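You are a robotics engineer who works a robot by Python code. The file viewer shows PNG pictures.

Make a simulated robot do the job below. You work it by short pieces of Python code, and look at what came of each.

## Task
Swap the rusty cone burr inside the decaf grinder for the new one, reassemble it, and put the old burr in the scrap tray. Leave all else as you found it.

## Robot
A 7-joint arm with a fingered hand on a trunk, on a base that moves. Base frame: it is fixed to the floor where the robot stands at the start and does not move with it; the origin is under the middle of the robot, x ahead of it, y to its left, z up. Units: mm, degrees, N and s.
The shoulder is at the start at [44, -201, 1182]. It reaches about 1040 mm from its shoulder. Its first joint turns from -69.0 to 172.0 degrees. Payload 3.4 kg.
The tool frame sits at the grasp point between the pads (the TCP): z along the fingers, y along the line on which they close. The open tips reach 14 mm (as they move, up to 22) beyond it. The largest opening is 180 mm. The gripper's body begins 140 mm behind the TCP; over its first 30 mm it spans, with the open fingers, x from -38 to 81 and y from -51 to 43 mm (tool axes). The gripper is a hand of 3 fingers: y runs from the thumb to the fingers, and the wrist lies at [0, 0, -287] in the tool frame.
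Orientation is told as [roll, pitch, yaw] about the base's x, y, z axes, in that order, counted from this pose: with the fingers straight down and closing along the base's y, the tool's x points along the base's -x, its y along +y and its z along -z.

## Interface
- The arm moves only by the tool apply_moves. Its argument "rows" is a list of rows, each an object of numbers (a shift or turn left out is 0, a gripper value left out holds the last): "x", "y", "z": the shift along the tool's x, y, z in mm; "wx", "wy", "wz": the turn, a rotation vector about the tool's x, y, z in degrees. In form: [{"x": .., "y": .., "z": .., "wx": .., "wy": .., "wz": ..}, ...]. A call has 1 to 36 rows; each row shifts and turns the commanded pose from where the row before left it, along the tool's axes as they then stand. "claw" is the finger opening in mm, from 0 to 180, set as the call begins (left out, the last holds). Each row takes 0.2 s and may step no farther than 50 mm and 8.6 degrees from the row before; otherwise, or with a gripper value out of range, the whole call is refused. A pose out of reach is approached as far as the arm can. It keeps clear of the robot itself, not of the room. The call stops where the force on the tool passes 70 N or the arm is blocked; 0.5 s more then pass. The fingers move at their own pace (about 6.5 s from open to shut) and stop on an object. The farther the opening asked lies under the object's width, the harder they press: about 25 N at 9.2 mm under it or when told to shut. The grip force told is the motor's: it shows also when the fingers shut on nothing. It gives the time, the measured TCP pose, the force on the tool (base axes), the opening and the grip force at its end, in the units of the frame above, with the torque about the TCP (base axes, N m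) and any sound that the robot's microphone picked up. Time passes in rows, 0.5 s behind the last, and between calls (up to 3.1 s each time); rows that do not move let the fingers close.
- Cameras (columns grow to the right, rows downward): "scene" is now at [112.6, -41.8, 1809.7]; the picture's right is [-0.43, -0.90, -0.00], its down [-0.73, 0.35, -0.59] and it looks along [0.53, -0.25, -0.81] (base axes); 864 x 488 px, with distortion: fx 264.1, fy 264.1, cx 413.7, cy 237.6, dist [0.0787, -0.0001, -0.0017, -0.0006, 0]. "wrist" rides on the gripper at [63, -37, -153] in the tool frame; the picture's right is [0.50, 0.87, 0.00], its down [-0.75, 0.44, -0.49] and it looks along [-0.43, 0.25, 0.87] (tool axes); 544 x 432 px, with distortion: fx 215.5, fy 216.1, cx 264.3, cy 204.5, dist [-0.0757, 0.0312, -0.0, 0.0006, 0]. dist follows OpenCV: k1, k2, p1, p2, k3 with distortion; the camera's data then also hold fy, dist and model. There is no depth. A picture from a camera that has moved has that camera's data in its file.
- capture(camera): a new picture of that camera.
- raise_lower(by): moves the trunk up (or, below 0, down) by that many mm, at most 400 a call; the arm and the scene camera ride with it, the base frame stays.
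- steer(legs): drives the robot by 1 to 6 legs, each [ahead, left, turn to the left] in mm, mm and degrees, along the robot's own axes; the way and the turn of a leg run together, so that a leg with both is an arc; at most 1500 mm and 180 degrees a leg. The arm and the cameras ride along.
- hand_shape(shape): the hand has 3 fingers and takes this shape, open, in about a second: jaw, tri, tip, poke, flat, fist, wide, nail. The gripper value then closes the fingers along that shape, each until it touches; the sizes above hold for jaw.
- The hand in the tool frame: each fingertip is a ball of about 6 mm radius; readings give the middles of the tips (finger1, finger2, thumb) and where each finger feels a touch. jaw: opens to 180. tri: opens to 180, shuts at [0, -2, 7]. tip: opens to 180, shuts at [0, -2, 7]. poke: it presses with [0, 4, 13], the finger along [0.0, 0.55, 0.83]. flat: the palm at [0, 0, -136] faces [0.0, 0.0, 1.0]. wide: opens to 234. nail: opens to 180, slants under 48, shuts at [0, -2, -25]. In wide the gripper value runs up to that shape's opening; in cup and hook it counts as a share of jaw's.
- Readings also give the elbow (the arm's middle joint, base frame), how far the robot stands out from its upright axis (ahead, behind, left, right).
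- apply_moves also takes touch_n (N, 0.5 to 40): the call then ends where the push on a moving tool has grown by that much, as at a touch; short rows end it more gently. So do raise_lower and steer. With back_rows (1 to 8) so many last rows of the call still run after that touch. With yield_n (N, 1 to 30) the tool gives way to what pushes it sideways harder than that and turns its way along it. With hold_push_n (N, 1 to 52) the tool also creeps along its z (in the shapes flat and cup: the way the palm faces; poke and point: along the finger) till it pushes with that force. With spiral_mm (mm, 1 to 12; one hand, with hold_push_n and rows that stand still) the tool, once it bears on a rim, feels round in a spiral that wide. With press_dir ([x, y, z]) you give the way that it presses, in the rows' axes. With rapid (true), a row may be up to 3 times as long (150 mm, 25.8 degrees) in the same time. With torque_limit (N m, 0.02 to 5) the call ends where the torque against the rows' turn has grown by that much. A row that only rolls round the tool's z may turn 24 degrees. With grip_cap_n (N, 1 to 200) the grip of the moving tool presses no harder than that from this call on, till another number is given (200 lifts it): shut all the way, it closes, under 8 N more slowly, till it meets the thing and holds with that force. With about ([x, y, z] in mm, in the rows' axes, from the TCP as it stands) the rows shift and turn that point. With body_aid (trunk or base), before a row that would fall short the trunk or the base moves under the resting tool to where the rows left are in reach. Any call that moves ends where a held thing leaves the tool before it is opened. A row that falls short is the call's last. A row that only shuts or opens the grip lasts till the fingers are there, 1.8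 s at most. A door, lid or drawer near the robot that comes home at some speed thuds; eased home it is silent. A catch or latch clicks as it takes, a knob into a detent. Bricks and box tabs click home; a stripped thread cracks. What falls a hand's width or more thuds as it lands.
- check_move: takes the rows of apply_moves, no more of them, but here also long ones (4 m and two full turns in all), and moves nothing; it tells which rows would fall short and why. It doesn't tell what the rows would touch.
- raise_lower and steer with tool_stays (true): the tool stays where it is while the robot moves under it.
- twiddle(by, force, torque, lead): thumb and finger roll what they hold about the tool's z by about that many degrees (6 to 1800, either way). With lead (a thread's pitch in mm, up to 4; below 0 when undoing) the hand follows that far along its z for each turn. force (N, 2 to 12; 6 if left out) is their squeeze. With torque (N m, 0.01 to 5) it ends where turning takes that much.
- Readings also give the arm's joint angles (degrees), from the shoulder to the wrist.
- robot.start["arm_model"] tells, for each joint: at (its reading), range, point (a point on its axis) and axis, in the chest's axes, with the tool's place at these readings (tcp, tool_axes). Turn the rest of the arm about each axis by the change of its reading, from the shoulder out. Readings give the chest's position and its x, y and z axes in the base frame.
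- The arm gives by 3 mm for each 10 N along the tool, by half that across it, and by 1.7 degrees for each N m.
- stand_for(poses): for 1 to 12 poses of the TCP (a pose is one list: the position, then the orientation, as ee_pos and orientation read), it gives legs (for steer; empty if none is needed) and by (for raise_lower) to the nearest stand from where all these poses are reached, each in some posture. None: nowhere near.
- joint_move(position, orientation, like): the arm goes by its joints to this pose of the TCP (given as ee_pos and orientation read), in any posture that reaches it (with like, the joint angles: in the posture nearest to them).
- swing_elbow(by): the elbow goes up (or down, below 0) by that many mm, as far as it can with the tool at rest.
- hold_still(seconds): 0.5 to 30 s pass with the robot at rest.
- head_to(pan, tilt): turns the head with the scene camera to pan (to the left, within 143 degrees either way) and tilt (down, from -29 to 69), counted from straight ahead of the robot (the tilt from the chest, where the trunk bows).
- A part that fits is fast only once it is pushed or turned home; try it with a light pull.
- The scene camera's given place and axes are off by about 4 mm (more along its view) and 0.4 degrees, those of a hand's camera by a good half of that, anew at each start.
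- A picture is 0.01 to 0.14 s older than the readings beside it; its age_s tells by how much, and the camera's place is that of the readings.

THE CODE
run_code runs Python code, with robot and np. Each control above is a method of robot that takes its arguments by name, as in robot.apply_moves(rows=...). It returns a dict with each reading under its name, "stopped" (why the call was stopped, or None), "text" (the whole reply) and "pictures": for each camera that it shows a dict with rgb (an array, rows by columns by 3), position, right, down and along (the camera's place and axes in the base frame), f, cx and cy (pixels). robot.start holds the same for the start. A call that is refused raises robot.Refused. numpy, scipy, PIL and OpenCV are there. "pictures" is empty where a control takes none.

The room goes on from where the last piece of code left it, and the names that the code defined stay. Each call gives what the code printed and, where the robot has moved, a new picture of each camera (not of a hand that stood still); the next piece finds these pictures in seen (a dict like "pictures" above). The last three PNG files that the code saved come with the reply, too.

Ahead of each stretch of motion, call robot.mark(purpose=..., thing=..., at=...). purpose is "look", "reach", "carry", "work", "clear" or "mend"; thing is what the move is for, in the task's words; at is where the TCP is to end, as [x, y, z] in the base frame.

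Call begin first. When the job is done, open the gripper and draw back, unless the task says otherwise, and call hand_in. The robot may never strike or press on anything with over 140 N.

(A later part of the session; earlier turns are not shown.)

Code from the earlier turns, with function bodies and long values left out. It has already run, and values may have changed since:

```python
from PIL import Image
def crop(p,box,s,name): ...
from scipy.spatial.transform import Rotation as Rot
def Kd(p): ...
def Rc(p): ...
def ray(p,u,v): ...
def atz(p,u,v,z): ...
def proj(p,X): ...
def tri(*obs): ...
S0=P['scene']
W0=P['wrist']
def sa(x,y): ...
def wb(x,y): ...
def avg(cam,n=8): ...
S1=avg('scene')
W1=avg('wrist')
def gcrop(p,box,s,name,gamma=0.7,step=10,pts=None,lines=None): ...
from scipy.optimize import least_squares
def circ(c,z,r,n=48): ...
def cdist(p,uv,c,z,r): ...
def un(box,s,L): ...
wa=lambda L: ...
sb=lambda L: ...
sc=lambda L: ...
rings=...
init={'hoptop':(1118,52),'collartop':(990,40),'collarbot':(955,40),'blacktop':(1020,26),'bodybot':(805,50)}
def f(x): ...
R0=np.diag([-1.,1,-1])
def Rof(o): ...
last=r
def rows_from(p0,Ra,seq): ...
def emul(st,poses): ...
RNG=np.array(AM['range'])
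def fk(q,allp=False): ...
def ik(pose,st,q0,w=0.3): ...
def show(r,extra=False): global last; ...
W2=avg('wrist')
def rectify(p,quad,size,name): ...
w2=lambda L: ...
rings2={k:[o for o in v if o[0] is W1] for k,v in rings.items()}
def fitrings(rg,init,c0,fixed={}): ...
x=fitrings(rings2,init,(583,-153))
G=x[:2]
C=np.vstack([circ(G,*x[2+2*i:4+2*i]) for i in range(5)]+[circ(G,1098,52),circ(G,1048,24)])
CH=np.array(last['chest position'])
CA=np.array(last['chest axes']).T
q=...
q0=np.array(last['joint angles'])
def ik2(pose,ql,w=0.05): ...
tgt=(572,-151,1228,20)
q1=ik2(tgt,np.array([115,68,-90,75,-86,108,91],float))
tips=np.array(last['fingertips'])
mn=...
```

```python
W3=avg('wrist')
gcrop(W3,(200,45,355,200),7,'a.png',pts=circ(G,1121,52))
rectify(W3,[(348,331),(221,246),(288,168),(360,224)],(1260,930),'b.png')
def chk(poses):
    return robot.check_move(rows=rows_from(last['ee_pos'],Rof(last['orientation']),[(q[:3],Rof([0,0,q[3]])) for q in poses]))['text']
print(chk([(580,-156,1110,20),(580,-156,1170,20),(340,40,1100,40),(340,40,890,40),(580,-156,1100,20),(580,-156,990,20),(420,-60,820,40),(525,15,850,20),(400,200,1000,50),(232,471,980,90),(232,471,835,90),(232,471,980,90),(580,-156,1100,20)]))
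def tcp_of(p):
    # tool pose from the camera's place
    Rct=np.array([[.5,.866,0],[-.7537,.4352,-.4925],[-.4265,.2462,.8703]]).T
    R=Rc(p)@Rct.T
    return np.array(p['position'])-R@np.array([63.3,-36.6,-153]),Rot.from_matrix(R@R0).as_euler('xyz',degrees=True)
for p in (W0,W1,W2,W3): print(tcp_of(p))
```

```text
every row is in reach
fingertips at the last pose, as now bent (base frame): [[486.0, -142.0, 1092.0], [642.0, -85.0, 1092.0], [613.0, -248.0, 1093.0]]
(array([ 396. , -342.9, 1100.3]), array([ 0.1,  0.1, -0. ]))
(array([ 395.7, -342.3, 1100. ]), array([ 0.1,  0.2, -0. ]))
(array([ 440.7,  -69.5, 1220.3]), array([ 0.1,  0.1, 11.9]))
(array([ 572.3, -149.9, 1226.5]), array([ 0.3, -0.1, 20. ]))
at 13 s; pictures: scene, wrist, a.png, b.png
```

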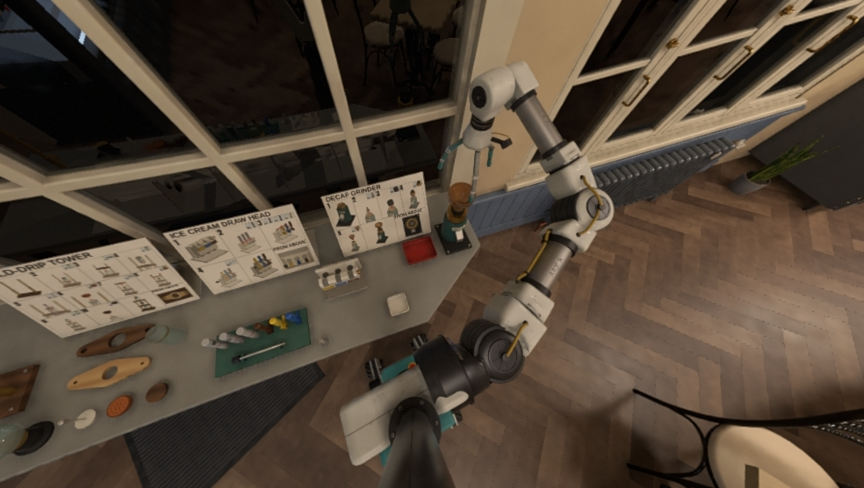

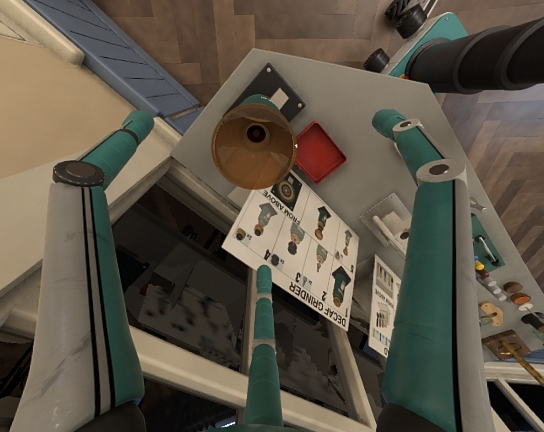

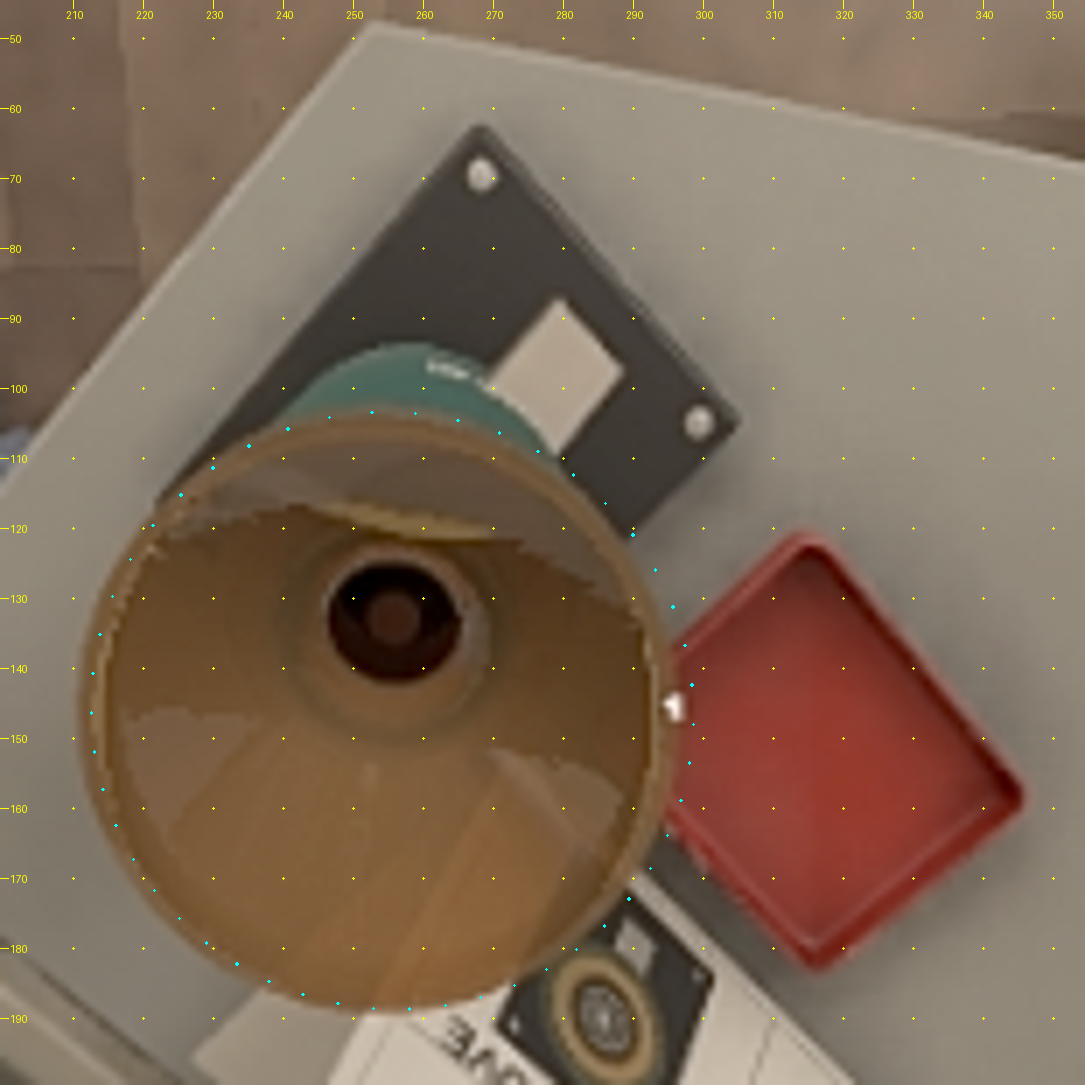

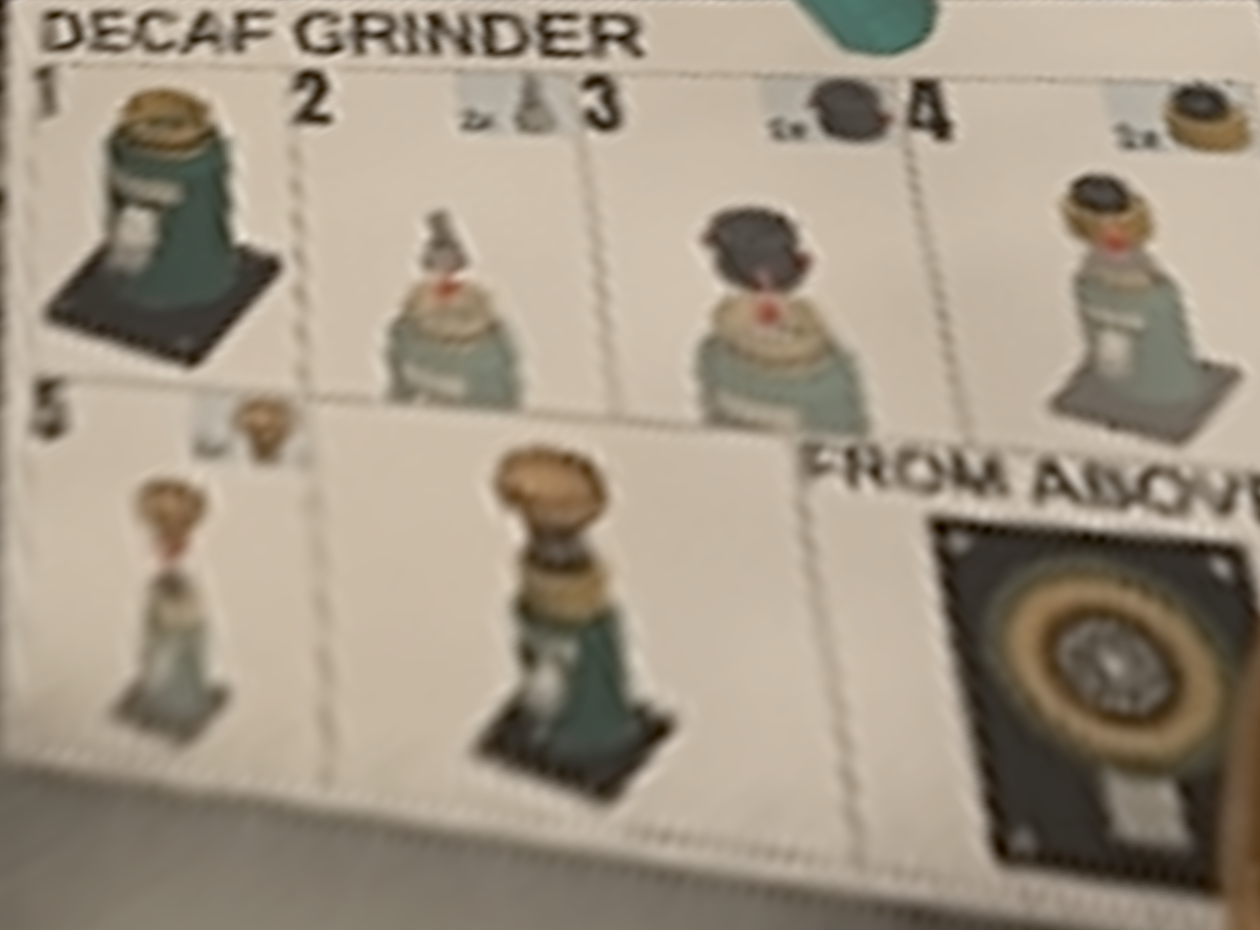

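```python
w3=lambda L:un((200,45),7,L)
IM={'W1':(W1,'w',0),'W2':(W2,'w',1),'W3':(W3,'w',1),'S0':(S0,'s',0),'S1':(S1,'s',0)}
PT={'NR':{'W1':(288.8,193.8),'S1':(542.4,362.7),'S0':(410.9,297.8),'W2':w2([(597,107)])[0],'W3':w3([(481,174)])[0]},
'NL':{'W1':(328.1,210.4),'S1':(510.7,345.0),'S0':(387.4,311.3),'W2':w2([(825,274)])[0],'W3':w3([(699,422)])[0]},
'FL':{'S1':(522.4,311),'S0':(371.3,282.6),'W2':w2([(654,543)])[0]},
'chR':{'W1':(307.5,222.0),'S1':(539.5,348.4),'S0':(400.8,293.5),'W2':w2([(626,213)])[0],'W3':w3([(559,297)])[0]},
'chL':{'W1':(318.7,225.8),'S1':(530.2,343.3),'S0':(393.7,297.2),'W2':w2([(692,263)])[0],'W3':w3([(625,371)])[0]},
'trNR':{'W2':w2([(945,359)])[0],'W3':w3([(808,545)])[0]},
'trNL':{'W2':w2([(1182,540)])[0],'W3':w3([(1026,797)])[0],'W1':wa([(876,376)])[0]},
'trFL':{'W2':w2([(1040,707)])[0],'W3':w3([(818,971)])[0],'W1':wa([(727,533)])[0]},
}
RG={'hoptop':{'W1':rings['hoptop'][0][1],'S1':rings['hoptop'][1][1],'S0':rings['hoptop'][2][1],'W2':rings2['hoptop'][1][1],'W3':w3([(79,700),(100,595),(180,490),(370,407),(520,443),(640,565),(676,720),(650,850),(490,994),(380,1013),(250,978),(130,866)])},
'collartop':{'W1':rings['collartop'][0][1],'W2':rings2['collartop'][1][1]},
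'collarbot':{'W1':rings['collarbot'][0][1],'W2':rings2['collarbot'][1][1]},
'blacktop':{'W1':rings['blacktop'][0][1]}}
def corr(p,cal,dn=None,base=None):
    R=Rc(p); U,_,V=np.linalg.svd(R);R=U@V; pos=np.array(p['position'],float)+R@cal[:3]; R=R@Rot.from_rotvec(cal[3:],degrees=True).as_matrix()
    if dn is not None: pos=pos+dn[:3]; R=Rot.from_rotvec(dn[3:],degrees=True).as_matrix()@R
    if base is not None:
        Z=Rot.from_euler('z',base[2],degrees=True).as_matrix(); pos=Z@pos+[base[0],base[1],0];R=Z@R
    q=dict(p);q.update(position=pos,right=R[:,0],down=R[:,1],along=R[:,2]);return q
def BA():
    global CALW,CALS,CI,GB
    ims=list(IM);pn=list(PT);rn=list(RG)
    x0=np.r_[np.zeros(15+6*len(ims)),np.ravel([tri(*[(IM[i][0],*uv) for i,uv in PT[n].items()])[0] for n in pn]),G,np.ravel([init[n] for n in rn])]
    o1=15+6*len(ims);o2=o1+3*len(pn)
    def cams(x): return {i:corr(IM[i][0],x[:6] if IM[i][1]=='w' else x[6:12],x[15+6*k:21+6*k],x[12:15] if IM[i][2]==0 else None) for k,i in enumerate(ims)}
    def f(d):
        x=x0+d-1;c=cams(x)
        o=[x[:15]/[2,2,3,.25,.25,.25,3,3,5,.4,.4,.4,2,2,.1],x[15:o1]/np.tile([.5,.5,.5,.08,.08,.08],len(ims))]
        for k,n in enumerate(pn):
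            for i,uv in PT[n].items(): o.append((proj(c[i],x[o1+3*k:o1+3*k+3])[0]-uv)/.35)
        for k,n in enumerate(rn):
            for i,uv in RG[n].items(): o.append(cdist(c[i],uv,x[o2:o2+2],*x[o2+2+2*k:o2+4+2*k])/.5)
        return np.concatenate(o)
    s=least_squares(f,np.ones(len(x0)),diff_step=1e-3,max_nfev=12,loss='soft_l1',f_scale=2);x=x0+s.x-1
    CALW=x[:6];CALS=x[6:12];CI=cams(x);GB=x[o2:o2+2]
    with np.printoptions(precision=2): print('cal',CALW,CALS,x[12:15],'rms',np.std(s.fun))
    print({n:x[o1+3*k:o1+3*k+3] for k,n in enumerate(pn)});print('axis',GB,{n:x[o2+2+2*k:o2+4+2*k] for k,n in enumerate(rn)})
import time; t=time.time(); BA(); print(time.time()-t)
```

```text
cal [-1.56 -0.41  6.55  0.    0.24  0.32] [ 0.06  0.08  0.2  -0.25  0.11 -0.2 ] [-0.39 -0.77 -0.01] rms 0.9235663963351068
{'NR': array([ 498.1, -218.6,  810.5]), 'NL': array([ 488.2, -112.7,  810.5]), 'FL': array([638.8, -99.8, 793.2]), 'chR': array([ 504.5, -178.5,  884.4]), 'chL': array([ 502.5, -150.5,  882.4]), 'trNR': array([481.8, -54.2, 811.4]), 'trNL': array([468.6,  73.8, 820.6]), 'trFL': array([570.9,  83.9, 817.9])}
axis [ 582.7 -157.2] {'hoptop': array([1114.6,   52.1]), 'collartop': array([1000.3,   41.2]), 'collarbot': array([959.7,  40.4]), 'blacktop': array([1025.8,   25.2])}
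3.5553061962127686
at 13 s; pictures: none, as the robot has not moved
```

```python
from scipy.interpolate import PchipInterpolator
LOG=[]
def pose_now():
    p=np.array(last['ee_pos'],float);o=np.array(last['orientation'],float)
    return p,o
def send(seq,**kw):
    p,o=pose_now()
    r=robot.apply_moves(rows=rows_from(p,Rof(o),seq),**kw); show(r); LOG.append(r)
    if 'wrist' in r['pictures']: print('  camtcp',*tcp_of(r['pictures']['wrist']))
    return r
def plan(wps,step=40,blend=35,ease=True,rp=(0,0)):
    p,o=pose_now()
    W=[np.r_[p,o]]+[np.r_[w[:3],rp,w[3]] for w in wps]
    wt=np.array([1,1,1,5,5,5.])
    pts=[W[0]]
    for i in range(1,len(W)-1):
        a,b,c=W[i-1:i+2];la=np.linalg.norm((a-b)[:3]);lc=np.linalg.norm((c-b)[:3])
        A=b+(a-b)*min(.5,blend/la);Cc=b+(c-b)*min(.5,blend/lc)
        pts+=[(1-t)**2*A+2*t*(1-t)*b+t*t*Cc for t in np.linspace(0,1,10)]
    pts=np.array(pts+[W[-1]]);s=np.r_[0,np.cumsum(np.linalg.norm(np.diff(pts,axis=0)*wt,axis=1))]
    n=1
    while True:
        v=np.array([min(1,(i+1)/2.5,(n-i)/3.) for i in range(n)]) if ease else np.ones(n)
        if v.sum()*step>=s[-1]: break
        n+=1
    u=np.cumsum(v)/v.sum()*s[-1]
    Q=np.array([np.interp(u,s,pts[:,k]) for k in range(6)]).T
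    return [(q[:3],Rof(q[3:])) for q in Q]
def go(wps,step=40,blend=35,ease=True,rp=(0,0),**kw): return send(plan(wps,step,blend,ease,rp),**kw)
def rel(d=(0,0,0),n=1,yaw=0,still=0,**kw):
    p,o=pose_now()
    seq=[(p+np.array(d)*(i+1)/n,Rof(o+[0,0,yaw*(i+1)/n])) for i in range(n)]
    return send(seq+[seq[-1]]*still,**kw)
def cw(n=6): return corr(avg('wrist',n),CALW)
robot.mark(purpose='reach',thing='decaf grinder hopper',at=[582,-157,1112])
r=go([(582,-157,1112,20)],step=22,claw=126)
W4=avg('wrist')
gcrop(corr(W4,CALW),(140,80,390,330),4,'a.png',pts=np.vstack([circ(GB,1114.6,52.1),np.array(last['fingertips'])@Rof(last['orientation']).T+last['ee_pos']]),step=0)
```

```text
stopped None; time_s 15.4; ee_pos [581.6, -159.5, 1111.5]; orientation [-0.2, 0.0, 20.1]; wrist_force [-0.1, -0.5, -0.2]; moment [0.01, -0.01, 0.03]; gripper_width 126.4; gripper_force 0.1; fingertips [[60.8, 35.0, 7.5], [-59.6, 35.4, 8.6], [0.0, -69.3, 6.2]]; joint angles [101.4, 70.5, -89.4, 82.0, -88.5, 101.1, 93.5]; {"joints allow a turn about the tool's z of": [80.0, -260.0]}
at 15 s; pictures: scene, wrist, a.png
```

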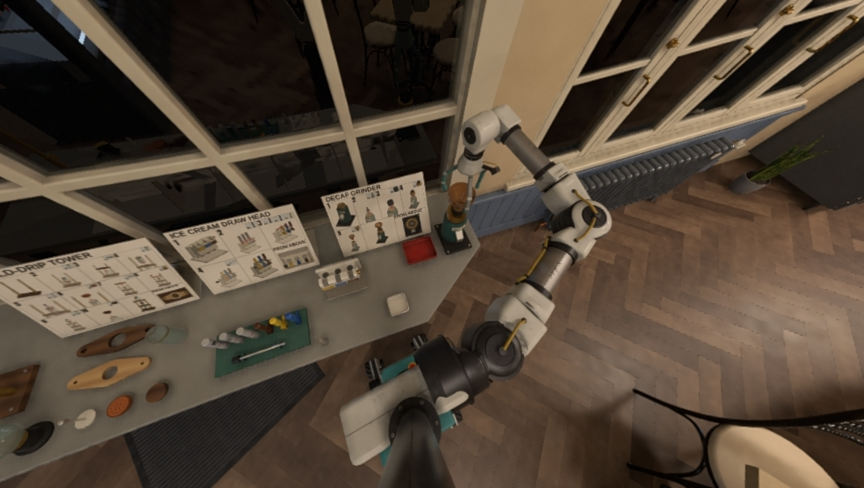

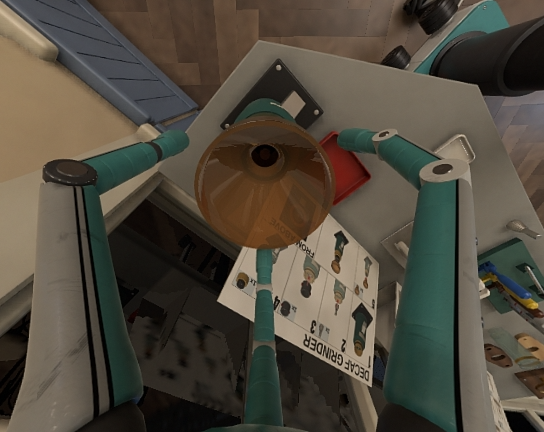

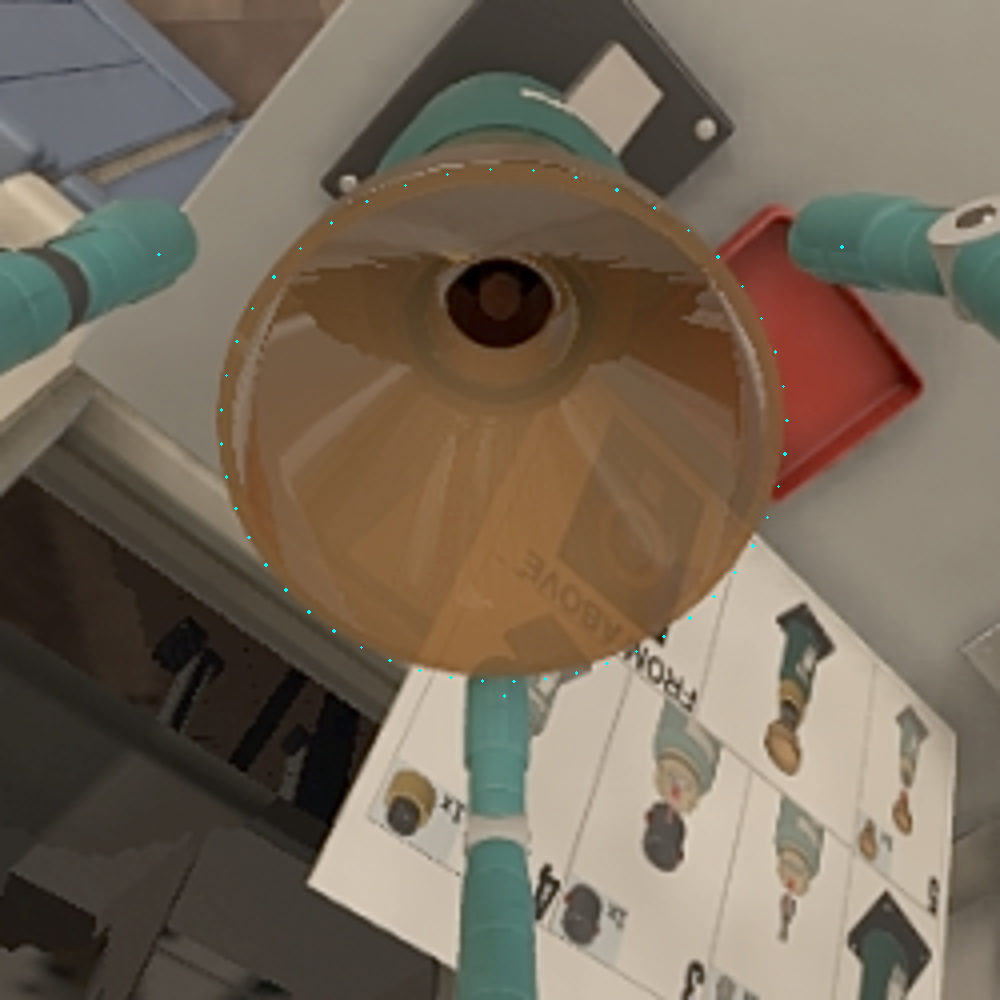

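```python
w4=lambda L:un((140,80),4,L)
def blob(p,u,v,r=4):
    g=p['rgb'].astype(float).mean(2)
    for _ in range(3):
        ui,vi=int(round(u)),int(round(v));yy,xx=np.mgrid[vi-r:vi+r+1,ui-r:ui+r+1];a=g[yy,xx];m=(xx-u)**2+(yy-v)**2<=r*r
        w=np.clip(a-np.percentile(a[m],20)-10,0,45)*m;u=(w*xx).sum()/w.sum();v=(w*yy).sum()/w.sum()
    return u,v
IM['W4']=(W4,'w',1)
PT['NR']['W4']=blob(W4,279,67);PT['NL']['W4']=blob(W4,316,112)
PT['FR']={'W4':w4([(348,184)])[0],'W1':blob(W1,263.2,238.7,3)}
for n in('NR','NL'):
    for i in('W1','W2','W3'): PT[n][i]=blob(IM[i][0],*PT[n][i],3)
PT['chR']['W4']=w4([(617,40)])[0];PT['chL']['W4']=w4([(664,95)])[0];PT['trNL']['W4']=w4([(924,385)])[0]
RG['hoptop']['W4']=w4([(218,420),(235,335),(290,245),(400,178),(500,160),(620,185),(720,257),(770,345),(783,440),(755,535),(690,612),(600,660),(430,670),(320,615),(250,540)])
BA();print(tcp_of(W4))
gcrop(CI['W4'],(470,200,544,300),10,'a.png')
```

```text
cal [-0.6  -0.13  3.84 -0.01  0.17  0.27] [ 0.07  0.01 -0.08 -0.21  0.01 -0.33] [-0.56 -0.54 -0.26] rms 1.428461828997791
{'NR': array([ 497.7, -219.1,  813.3]), 'NL': array([ 487.7, -113.2,  812.8]), 'FL': array([640.7, -99.5, 793.8]), 'chR': array([ 504. , -179.1,  886.4]), 'chL': array([ 501.7, -151.1,  884.6]), 'trNR': array([481.5, -55.2, 811.5]), 'trNL': array([467.7,  72.8, 821. ]), 'trFL': array([570.5,  83.7, 818.4]), 'FR': array([ 637.7, -207.7,  813.9])}
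axis [ 582.2 -157.6] {'hoptop': array([1115.9,   52.4]), 'collartop': array([994.7,  40. ]), 'collarbot': array([957.3,  39.4]), 'blacktop': array([1023. ,   24.8])}
(array([ 581. , -159.2, 1109.4]), array([-0.3,  0.1, 20.1]))
at 15 s; pictures: a.png
```

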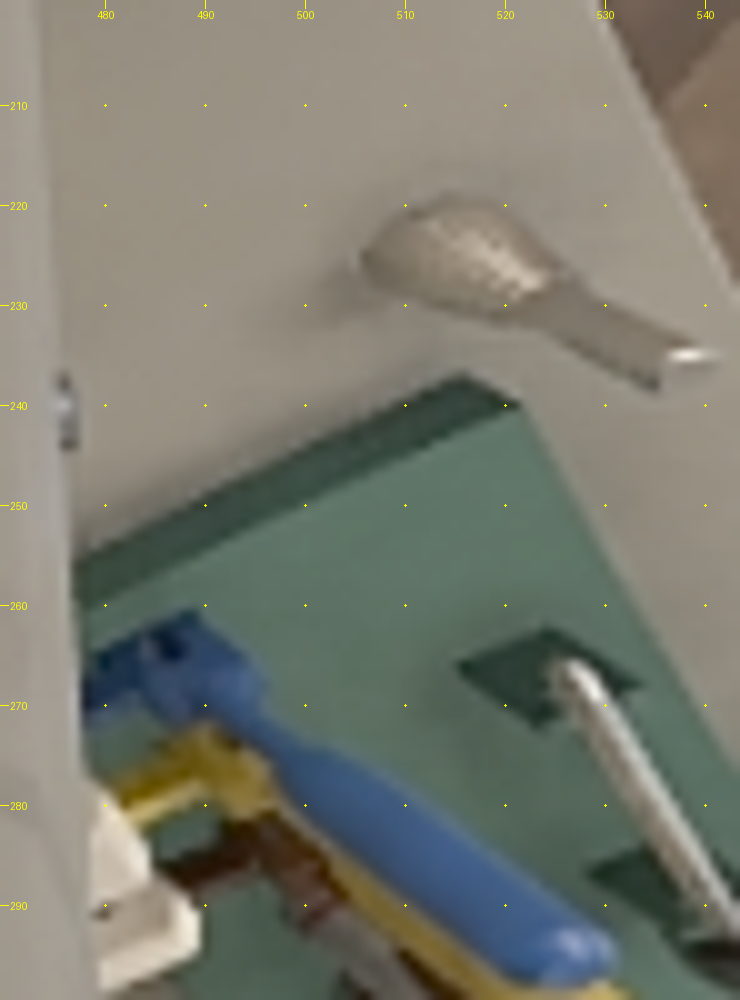

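```python
CMD=[np.array([582.2,-159.2,1111.4]),np.array([-0.4,0,20.])]
def pose_now(): return CMD[0].copy(),CMD[1].copy()
def send(seq,**kw):
    p,o=pose_now()
    r=robot.apply_moves(rows=rows_from(p,Rof(o),seq),**kw); show(r); LOG.append(r)
    w=robot.capture(camera='wrist')['pictures']['wrist']; cp,co=tcp_of(w); cp=cp+[0,0,1.5]
    print('  camtcp',cp,co); r['cp']=cp;r['co']=co;r['w']=w
    if r['stopped'] or 'hold_push_n' in kw or 'yield_n' in kw:
        CMD[0]=(cp+np.array(r['ee_pos']))/2;CMD[1]=(co+np.array(r['orientation']))/2
    else:
        CMD[0]=np.array(seq[-1][0],float);CMD[1]=Rot.from_matrix(seq[-1][1]@R0).as_euler('xyz',degrees=True)
    print('  cmd',*CMD)
    return r
seq=[(np.array([582.6,-157.8,1111.]),Rof([-0.15,0,20]))]*6
r=send(seq,claw=90,grip_cap_n=12)
```

```text
stopped None; time_s 16.8; ee_pos [582.1, -157.4, 1110.4]; orientation [-0.2, 0.0, 20.1]; wrist_force [-0.5, -0.4, -0.1]; moment [-0.03, -0.02, 0.01]; gripper_width 97.2; gripper_force 12.3; fingertips [[48.8, 28.5, 7.1], [-48.3, 27.9, 6.9], [0.4, -54.4, 7.0]]; joint angles [101.4, 70.4, -89.4, 81.9, -88.5, 101.0, 93.6]; {'mean force': [-0.05, 0.02, 0.16], 'touch': [[44.0, 26.5, 7.6], [-46.1, 27.3, 6.9], [-0.8, -49.6, 7.0]], "joints allow a turn about the tool's z of": [80.0, -260.0]}
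  camtcp [ 581.8 -157.9 1110.2] [-0.3  0.1 20.1]
  cmd [ 582.6 -157.8 1111. ] [-0.2  0.  20. ]
at 17 s; pictures: scene, wrist
```

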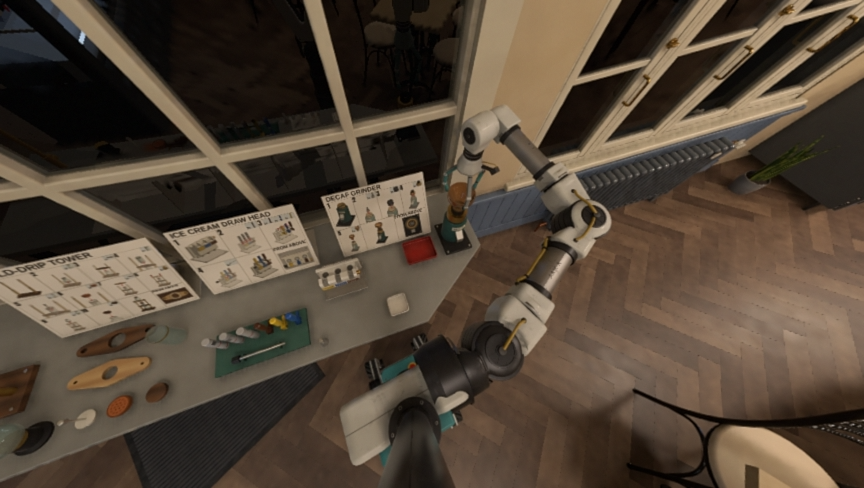

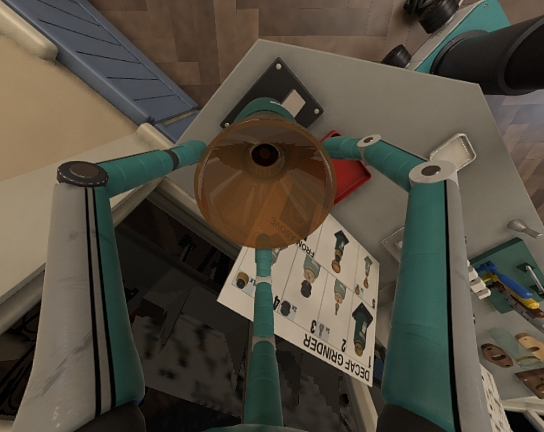

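```python
HOP=dict(cmd=[CMD[0].copy(),CMD[1].copy()],r=r,w=avg('wrist'))
robot.mark(purpose='carry',thing='decaf grinder hopper',at=[440,165,905])
r=rel((0,0,50),n=10,touch_n=8)
```

```text
stopped None; time_s 19.3; ee_pos [582.7, -158.1, 1160.8]; orientation [-0.2, 0.0, 20.0]; wrist_force [0.3, -0.3, -0.6]; moment [0.02, -0.03, -0.02]; gripper_width 96.9; gripper_force 12.0; fingertips [[47.8, 27.9, 6.7], [-48.3, 27.9, 6.9], [0.4, -54.4, 7.0]]; joint angles [108.8, 68.5, -91.6, 79.0, -86.9, 106.1, 92.8]; {'touch': [[44.8, 27.1, 6.6], [-45.6, 27.2, 7.0], [-1.5, -50.0, 7.4]], "joints allow a turn about the tool's z of": [80.0, -260.0]}
  camtcp [ 582.4 -158.6 1161.3] [-0.2  0.1 20.1]
  cmd [ 582.6 -157.8 1161. ] [-0.2  0.  20. ]
at 19 s; pictures: scene, wrist
```

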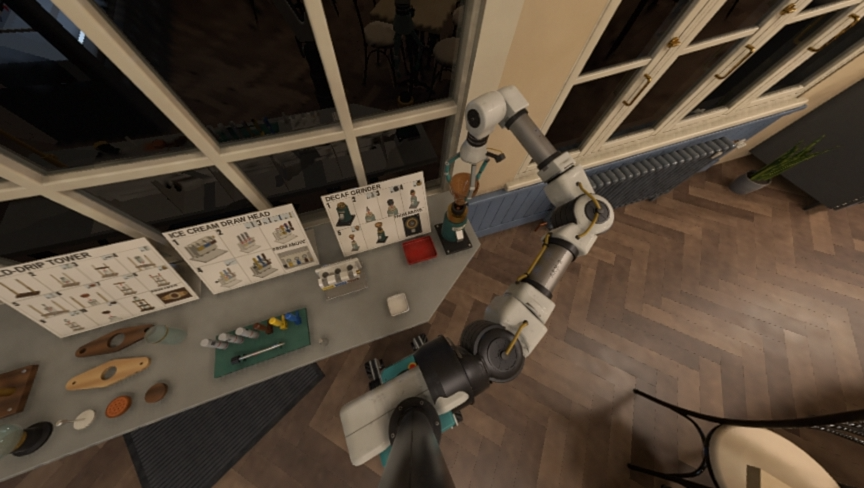

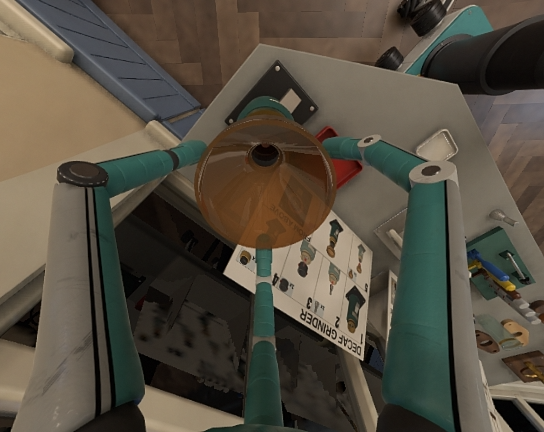

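```python
S3=corr(avg('scene'),CALS);W5=cw()
gcrop(S3,(425,160,495,255),10,'a.png',step=0,pts=np.vstack([circ(GB,1025,26,16),circ(GB,1055,22,16)]))
gcrop(CI['W2'],(180,60,430,300),4,'b.png',step=0,pts=np.vstack([circ((470,165),800,22,16),circ((470,165),910,52),circ((370,45),800,41),circ((420,-70),800,30)]))
gcrop(CI['W3'],(330,160,430,270),8,'c.png')
Rt=Rof(last['orientation']);pt=np.array(last['ee_pos'])
for uv in [(82,173),(174,158)]:
    o,d=ray(W5,*uv);o=Rt.T@(o-pt);d=Rt.T@d;print(o+d*(8-o[0])/d[0])
print(tri((CI['W2'],338,217),(CI['W3'],373,219),(CI['S1'],420,271)))
```

```text
[  8.  -78.4 -80.6]
[  8.  -61.1 -36.9]
(array([507.8, 288.2, 842.6]), [16.8, 7.9, 24.6])
at 19 s; pictures: a.png, b.png, c.png
```

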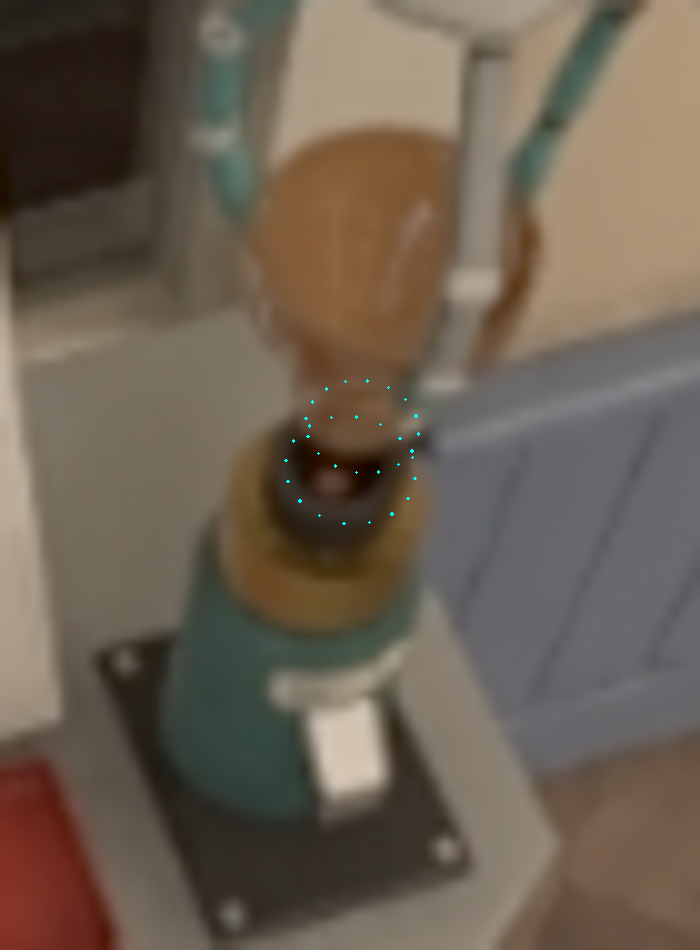

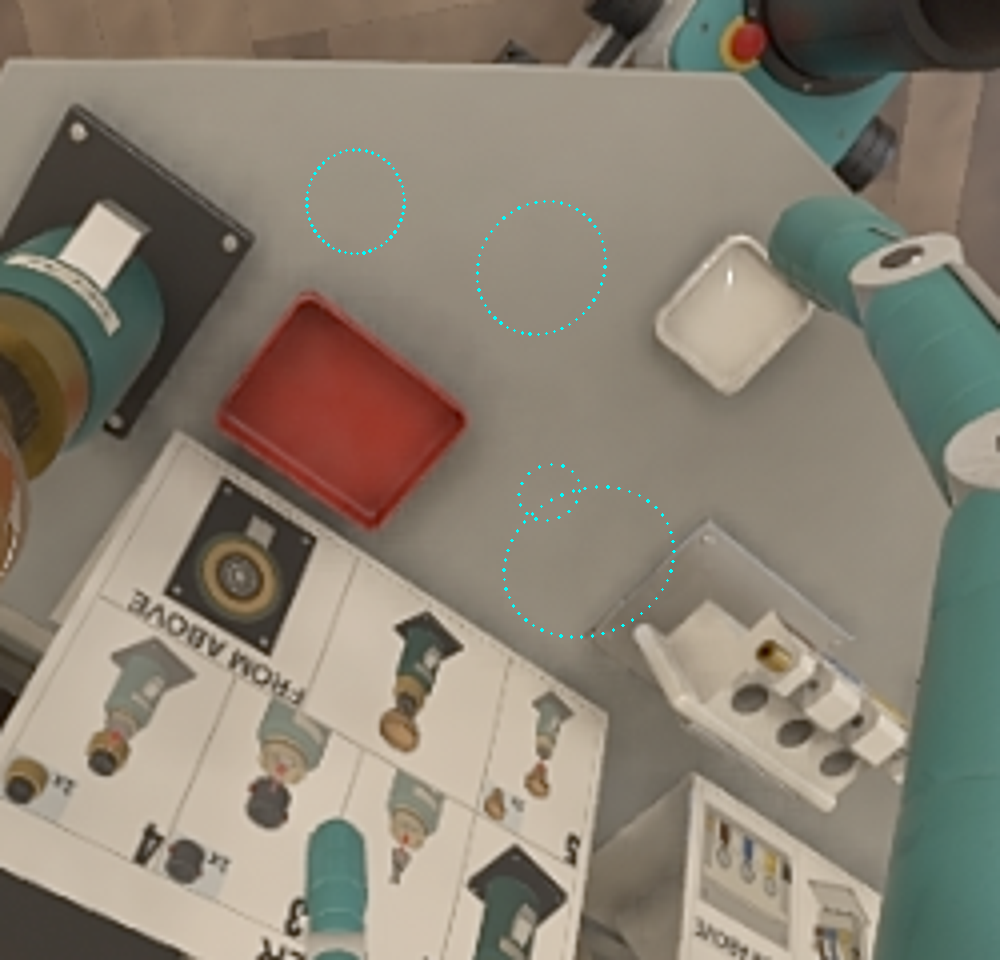

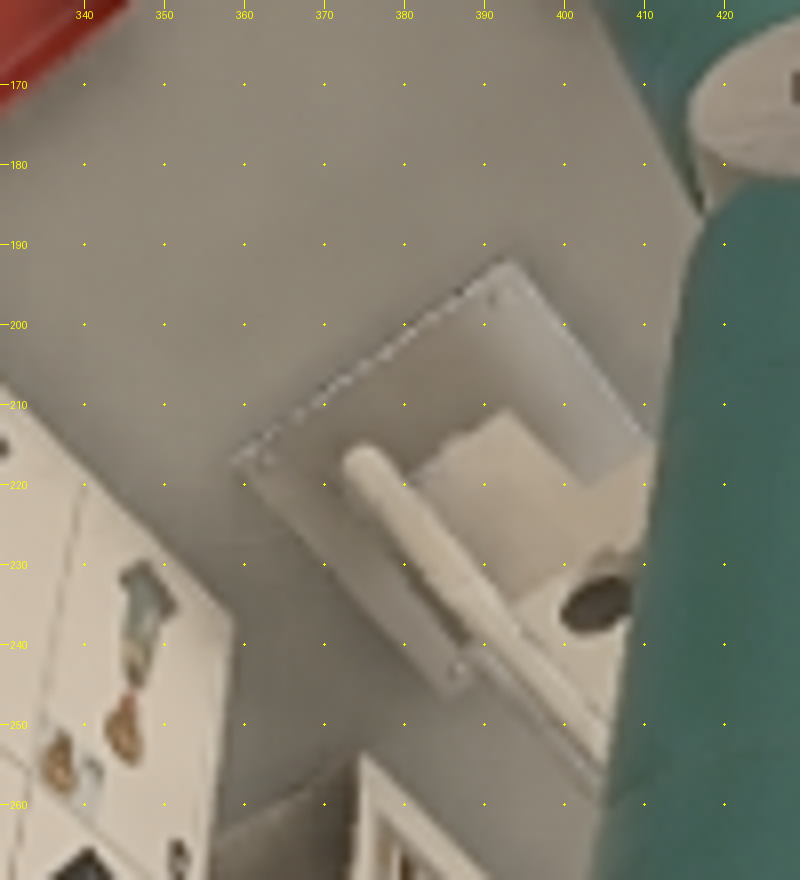

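```python
r=go([(470,160,1130,20),(470,160,928,20)],step=42,blend=110,rp=(-0.15,0))
if not r['stopped']:
    r=rel((0,0,-45),n=18,touch_n=2.0); print(r['text'])
```

```text
stopped None; time_s 22.6; ee_pos [467.9, 161.2, 928.0]; orientation [-0.2, 0.0, 20.0]; wrist_force [0.4, -0.6, -0.8]; moment [-0.03, 0.02, -0.01]; gripper_width 96.8; gripper_force 12.0; fingertips [[48.5, 28.6, 6.6], [-48.6, 28.7, 7.2], [0.1, -53.5, 7.3]]; joint angles [87.9, 42.5, -98.6, 102.6, -94.8, 80.5, 142.7]; {'touch': [[44.7, 27.8, 7.9], [-46.6, 28.2, 6.6], [-0.2, -49.7, 6.3]], "joints allow a turn about the tool's z of": [30.0, -310.0]}
  camtcp [467.7 161.9 929.8] [-0.3  0.  20. ]
  cmd [470. 160. 928.] [-0.2  0.  20. ]
stopped stopped in row 15: the force on the tool changed by as much as was asked; the commanded pose now lies on the row's line, as far along as the tool got; time_s 26.1; ee_pos [471.3, 159.6, 897.0]; orientation [-0.2, 0.0, 20.2]; wrist_force [0.3, -0.9, -1.2]; moment [0.0, 0.02, 0.0]; gripper_width 96.1; gripper_force 12.2; fingertips [[47.0, 29.5, 7.3], [-49.1, 30.2, 7.9], [0.5, -52.3, 7.7]]; joint angles [84.9, 42.0, -99.5, 101.1, -97.4, 78.0, 142.3]; {'touch': [[45.2, 29.1, 6.6], [-46.0, 28.8, 7.1], [-0.9, -49.4, 7.5]], "joints allow a turn about the tool's z of": [30.0, -310.0], 'stopped in row 15': "the force on the tool changed by as much as was asked; the commanded pose now lies on the row's line, as far along as the tool got"}
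  camtcp [469.7 161.1 895.7] [-0.2 -0.  20. ]
  cmd [470.5 160.3 896.4] [-0.2 -0.  20.1]
time_s: 26.1
ee_pos: [471.3, 159.6, 897.0]
orientation: [-0.2, 0.0, 20.2]
wrist_force: [0.3, -0.9, -1.2]
moment: [0.0, 0.02, 0.0]
gripper_width: 96.1
gripper_force: 12.2
shape: jaw
fingertips: [[47.0, 29.5, 7.3], [-49.1, 30.2, 7.9], [0.5, -52.3, 7.7]]
touch: [[45.2, 29.1, 6.6], [-46.0, 28.8, 7.1], [-0.9, -49.4, 7.5]]
joint angles: [84.9, 42.0, -99.5, 101.1, -97.4, 78.0, 142.3]
elbow: [393.3, -176.3, 1264.5]
joints allow a turn about the tool's z of: [30.0, -310.0]
trunk travel left (down, up): [-408.0, 134.0]
robot x, y, heading: [-18.9, 183.2, 12.1]
stands out: [583.0, 279.0, 265.0, 516.0]
chest position: [-9.8, 179.0, 1302.2]
chest axes: [[0.9779, 0.2084, -0.0156], [-0.2084, 0.978, 0.004], [0.0161, -0.0007, 0.9999]]
head pan, tilt: [-24.9, 62.1]
stopped in row 15: the force on the tool changed by as much as was asked; the commanded pose now lies on the row's line, as far along as the tool got
at 26 s; pictures: scene, wrist
```

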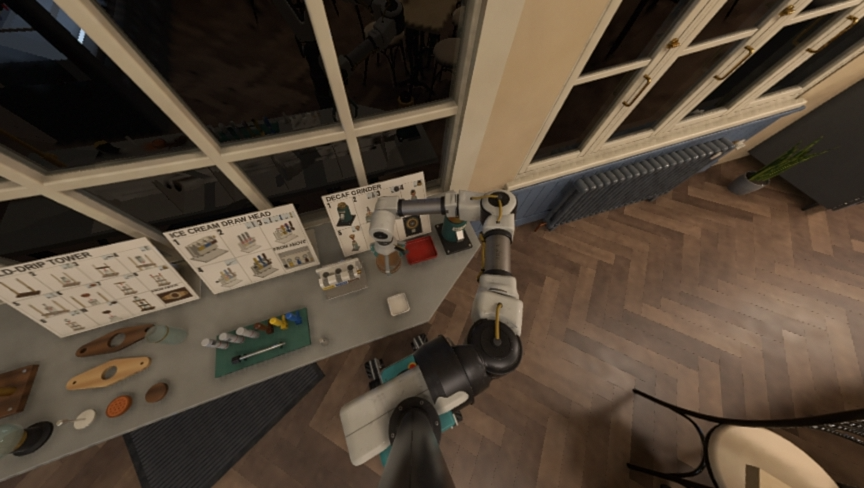

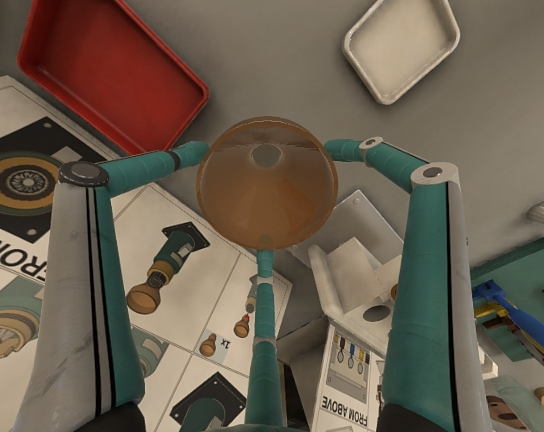

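```python
r=robot.hold_still(seconds=0.6);show(r)
W6=avg('wrist')
def side(ps,box,s,name,gamma=.7):
    ims=[np.array(Image.fromarray((255*(p['rgb']/255.)**gamma).astype(np.uint8)).crop(box).resize((int((box[2]-box[0])*s),int((box[3]-box[1])*s)),Image.BICUBIC)) for p in ps]
    Image.fromarray(np.hstack(ims)).save(name)
side([HOP['w'],W5,W6],(180,100,350,260),3,'a.png')
Image.fromarray(W6['rgb']).crop((0,100,300,432)).rotate(180).resize((1050,1162),Image.BICUBIC).save('b.png')
```

```text
stopped None; time_s 26.6; ee_pos [471.3, 159.8, 897.1]; orientation [-0.2, 0.0, 20.2]; wrist_force [-0.1, 0.1, -1.4]; moment [0.01, -0.01, 0.02]; gripper_width 96.1; gripper_force 12.4; fingertips [[47.0, 29.5, 7.3], [-49.1, 30.2, 7.9], [0.5, -52.3, 7.7]]; joint angles [84.9, 42.0, -99.5, 101.1, -97.4, 78.0, 142.3]; {'mean force': [-0.14, 0.06, -1.1], 'touch': [[44.9, 28.9, 6.5], [-46.6, 28.4, 7.0], [-1.1, -49.5, 6.4]]}
at 27 s; pictures: scene, wrist, a.png, b.png
```

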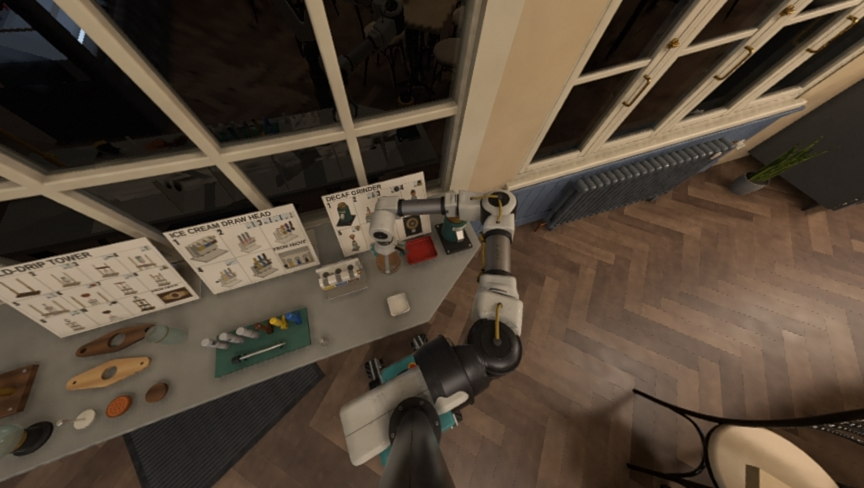

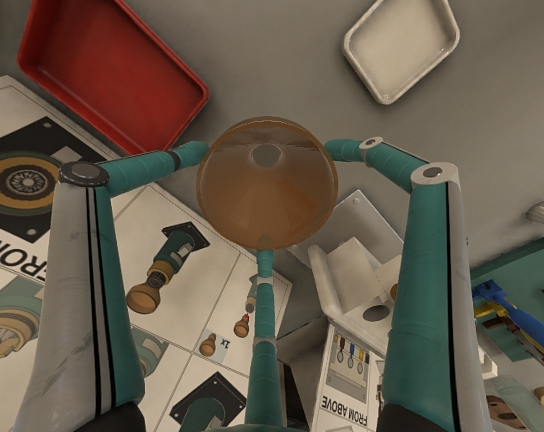

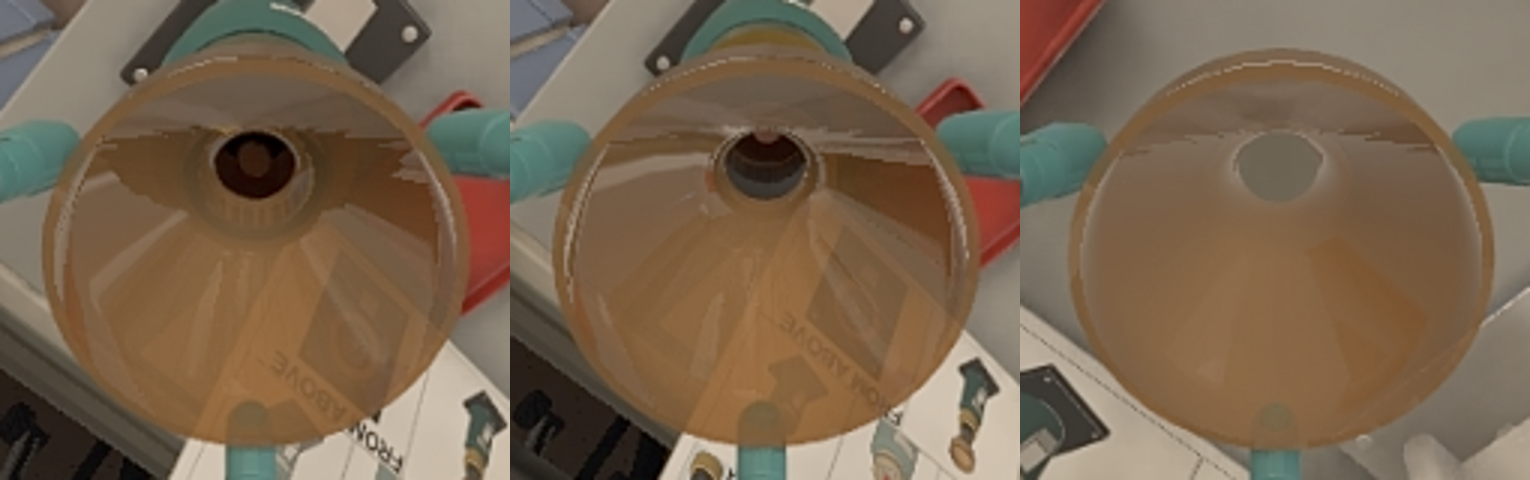

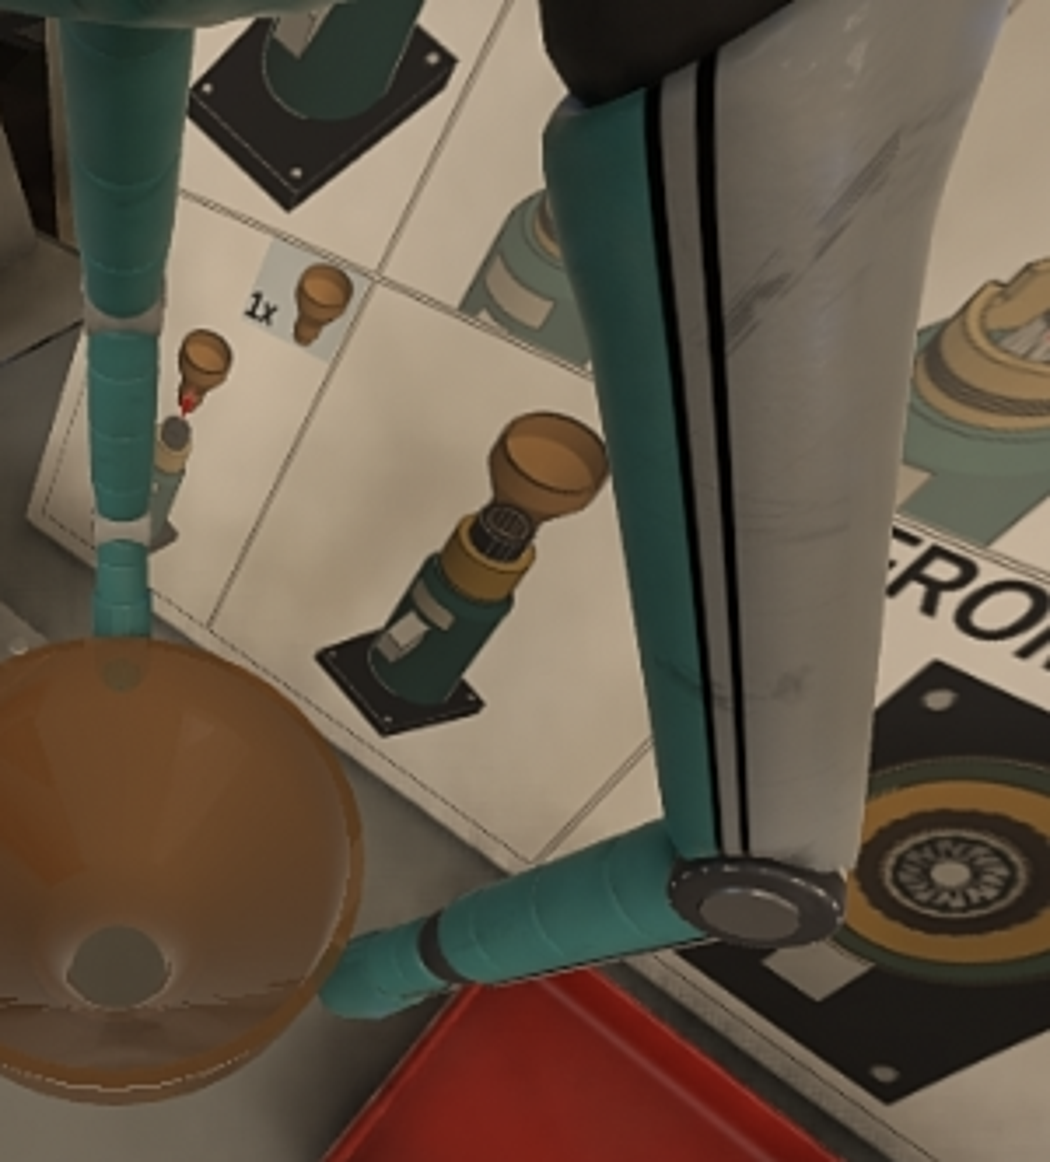

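```python
r=rel((0,0,-4),n=8,touch_n=1.2)
if r['stopped']:
    HPARK=[CMD[0].copy(),CMD[1].copy()]
    robot.mark(purpose='clear',thing='decaf grinder hopper',at=[470,160,1000])
    r=rel(n=3,claw=114)
```

```text
stopped stopped in row 4: the force on the tool changed by as much as was asked; the commanded pose now lies on the row's line, as far along as the tool got; time_s 27.9; ee_pos [469.7, 159.6, 896.1]; orientation [-0.2, 0.0, 20.2]; wrist_force [1.0, 0.0, -1.3]; moment [0.0, 0.01, -0.01]; gripper_width 96.1; gripper_force 11.8; fingertips [[48.1, 29.1, 7.2], [-49.1, 30.2, 7.9], [0.5, -52.3, 7.7]]; joint angles [84.9, 42.1, -99.5, 101.3, -97.4, 78.0, 142.3]; {'touch': [[45.2, 29.4, 6.7], [-46.6, 29.3, 7.0], [-1.4, -49.3, 6.2]], "joints allow a turn about the tool's z of": [30.0, -310.0], 'stopped in row 4': "the force on the tool changed by as much as was asked; the commanded pose now lies on the row's line, as far along as the tool got"}
  camtcp [468.7 160.3 896.6] [-0.2  0.  20. ]
  cmd [469.2 159.9 896.4] [-0.2  0.  20.1]
stopped None; time_s 30.3; ee_pos [469.1, 158.6, 894.9]; orientation [-0.2, 0.0, 20.2]; wrist_force [-0.4, 1.1, -0.5]; moment [0.03, 0.05, -0.01]; gripper_width 114.2; gripper_force 0.0; fingertips [[54.6, 31.7, 7.0], [-55.5, 31.4, 7.0], [0.6, -64.3, 6.9]]; joint angles [84.8, 42.1, -99.5, 101.2, -97.5, 77.9, 142.3]; {'mean force': [0.11, -0.09, -0.03], "joints allow a turn about the tool's z of": [30.0, -310.0]}
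  camtcp [468.8 159.8 894.7] [-0.3 -0.  20. ]
  cmd [469.2 159.9 896.4] [-0.2  0.  20.1]
at 30 s; pictures: scene, wrist
```

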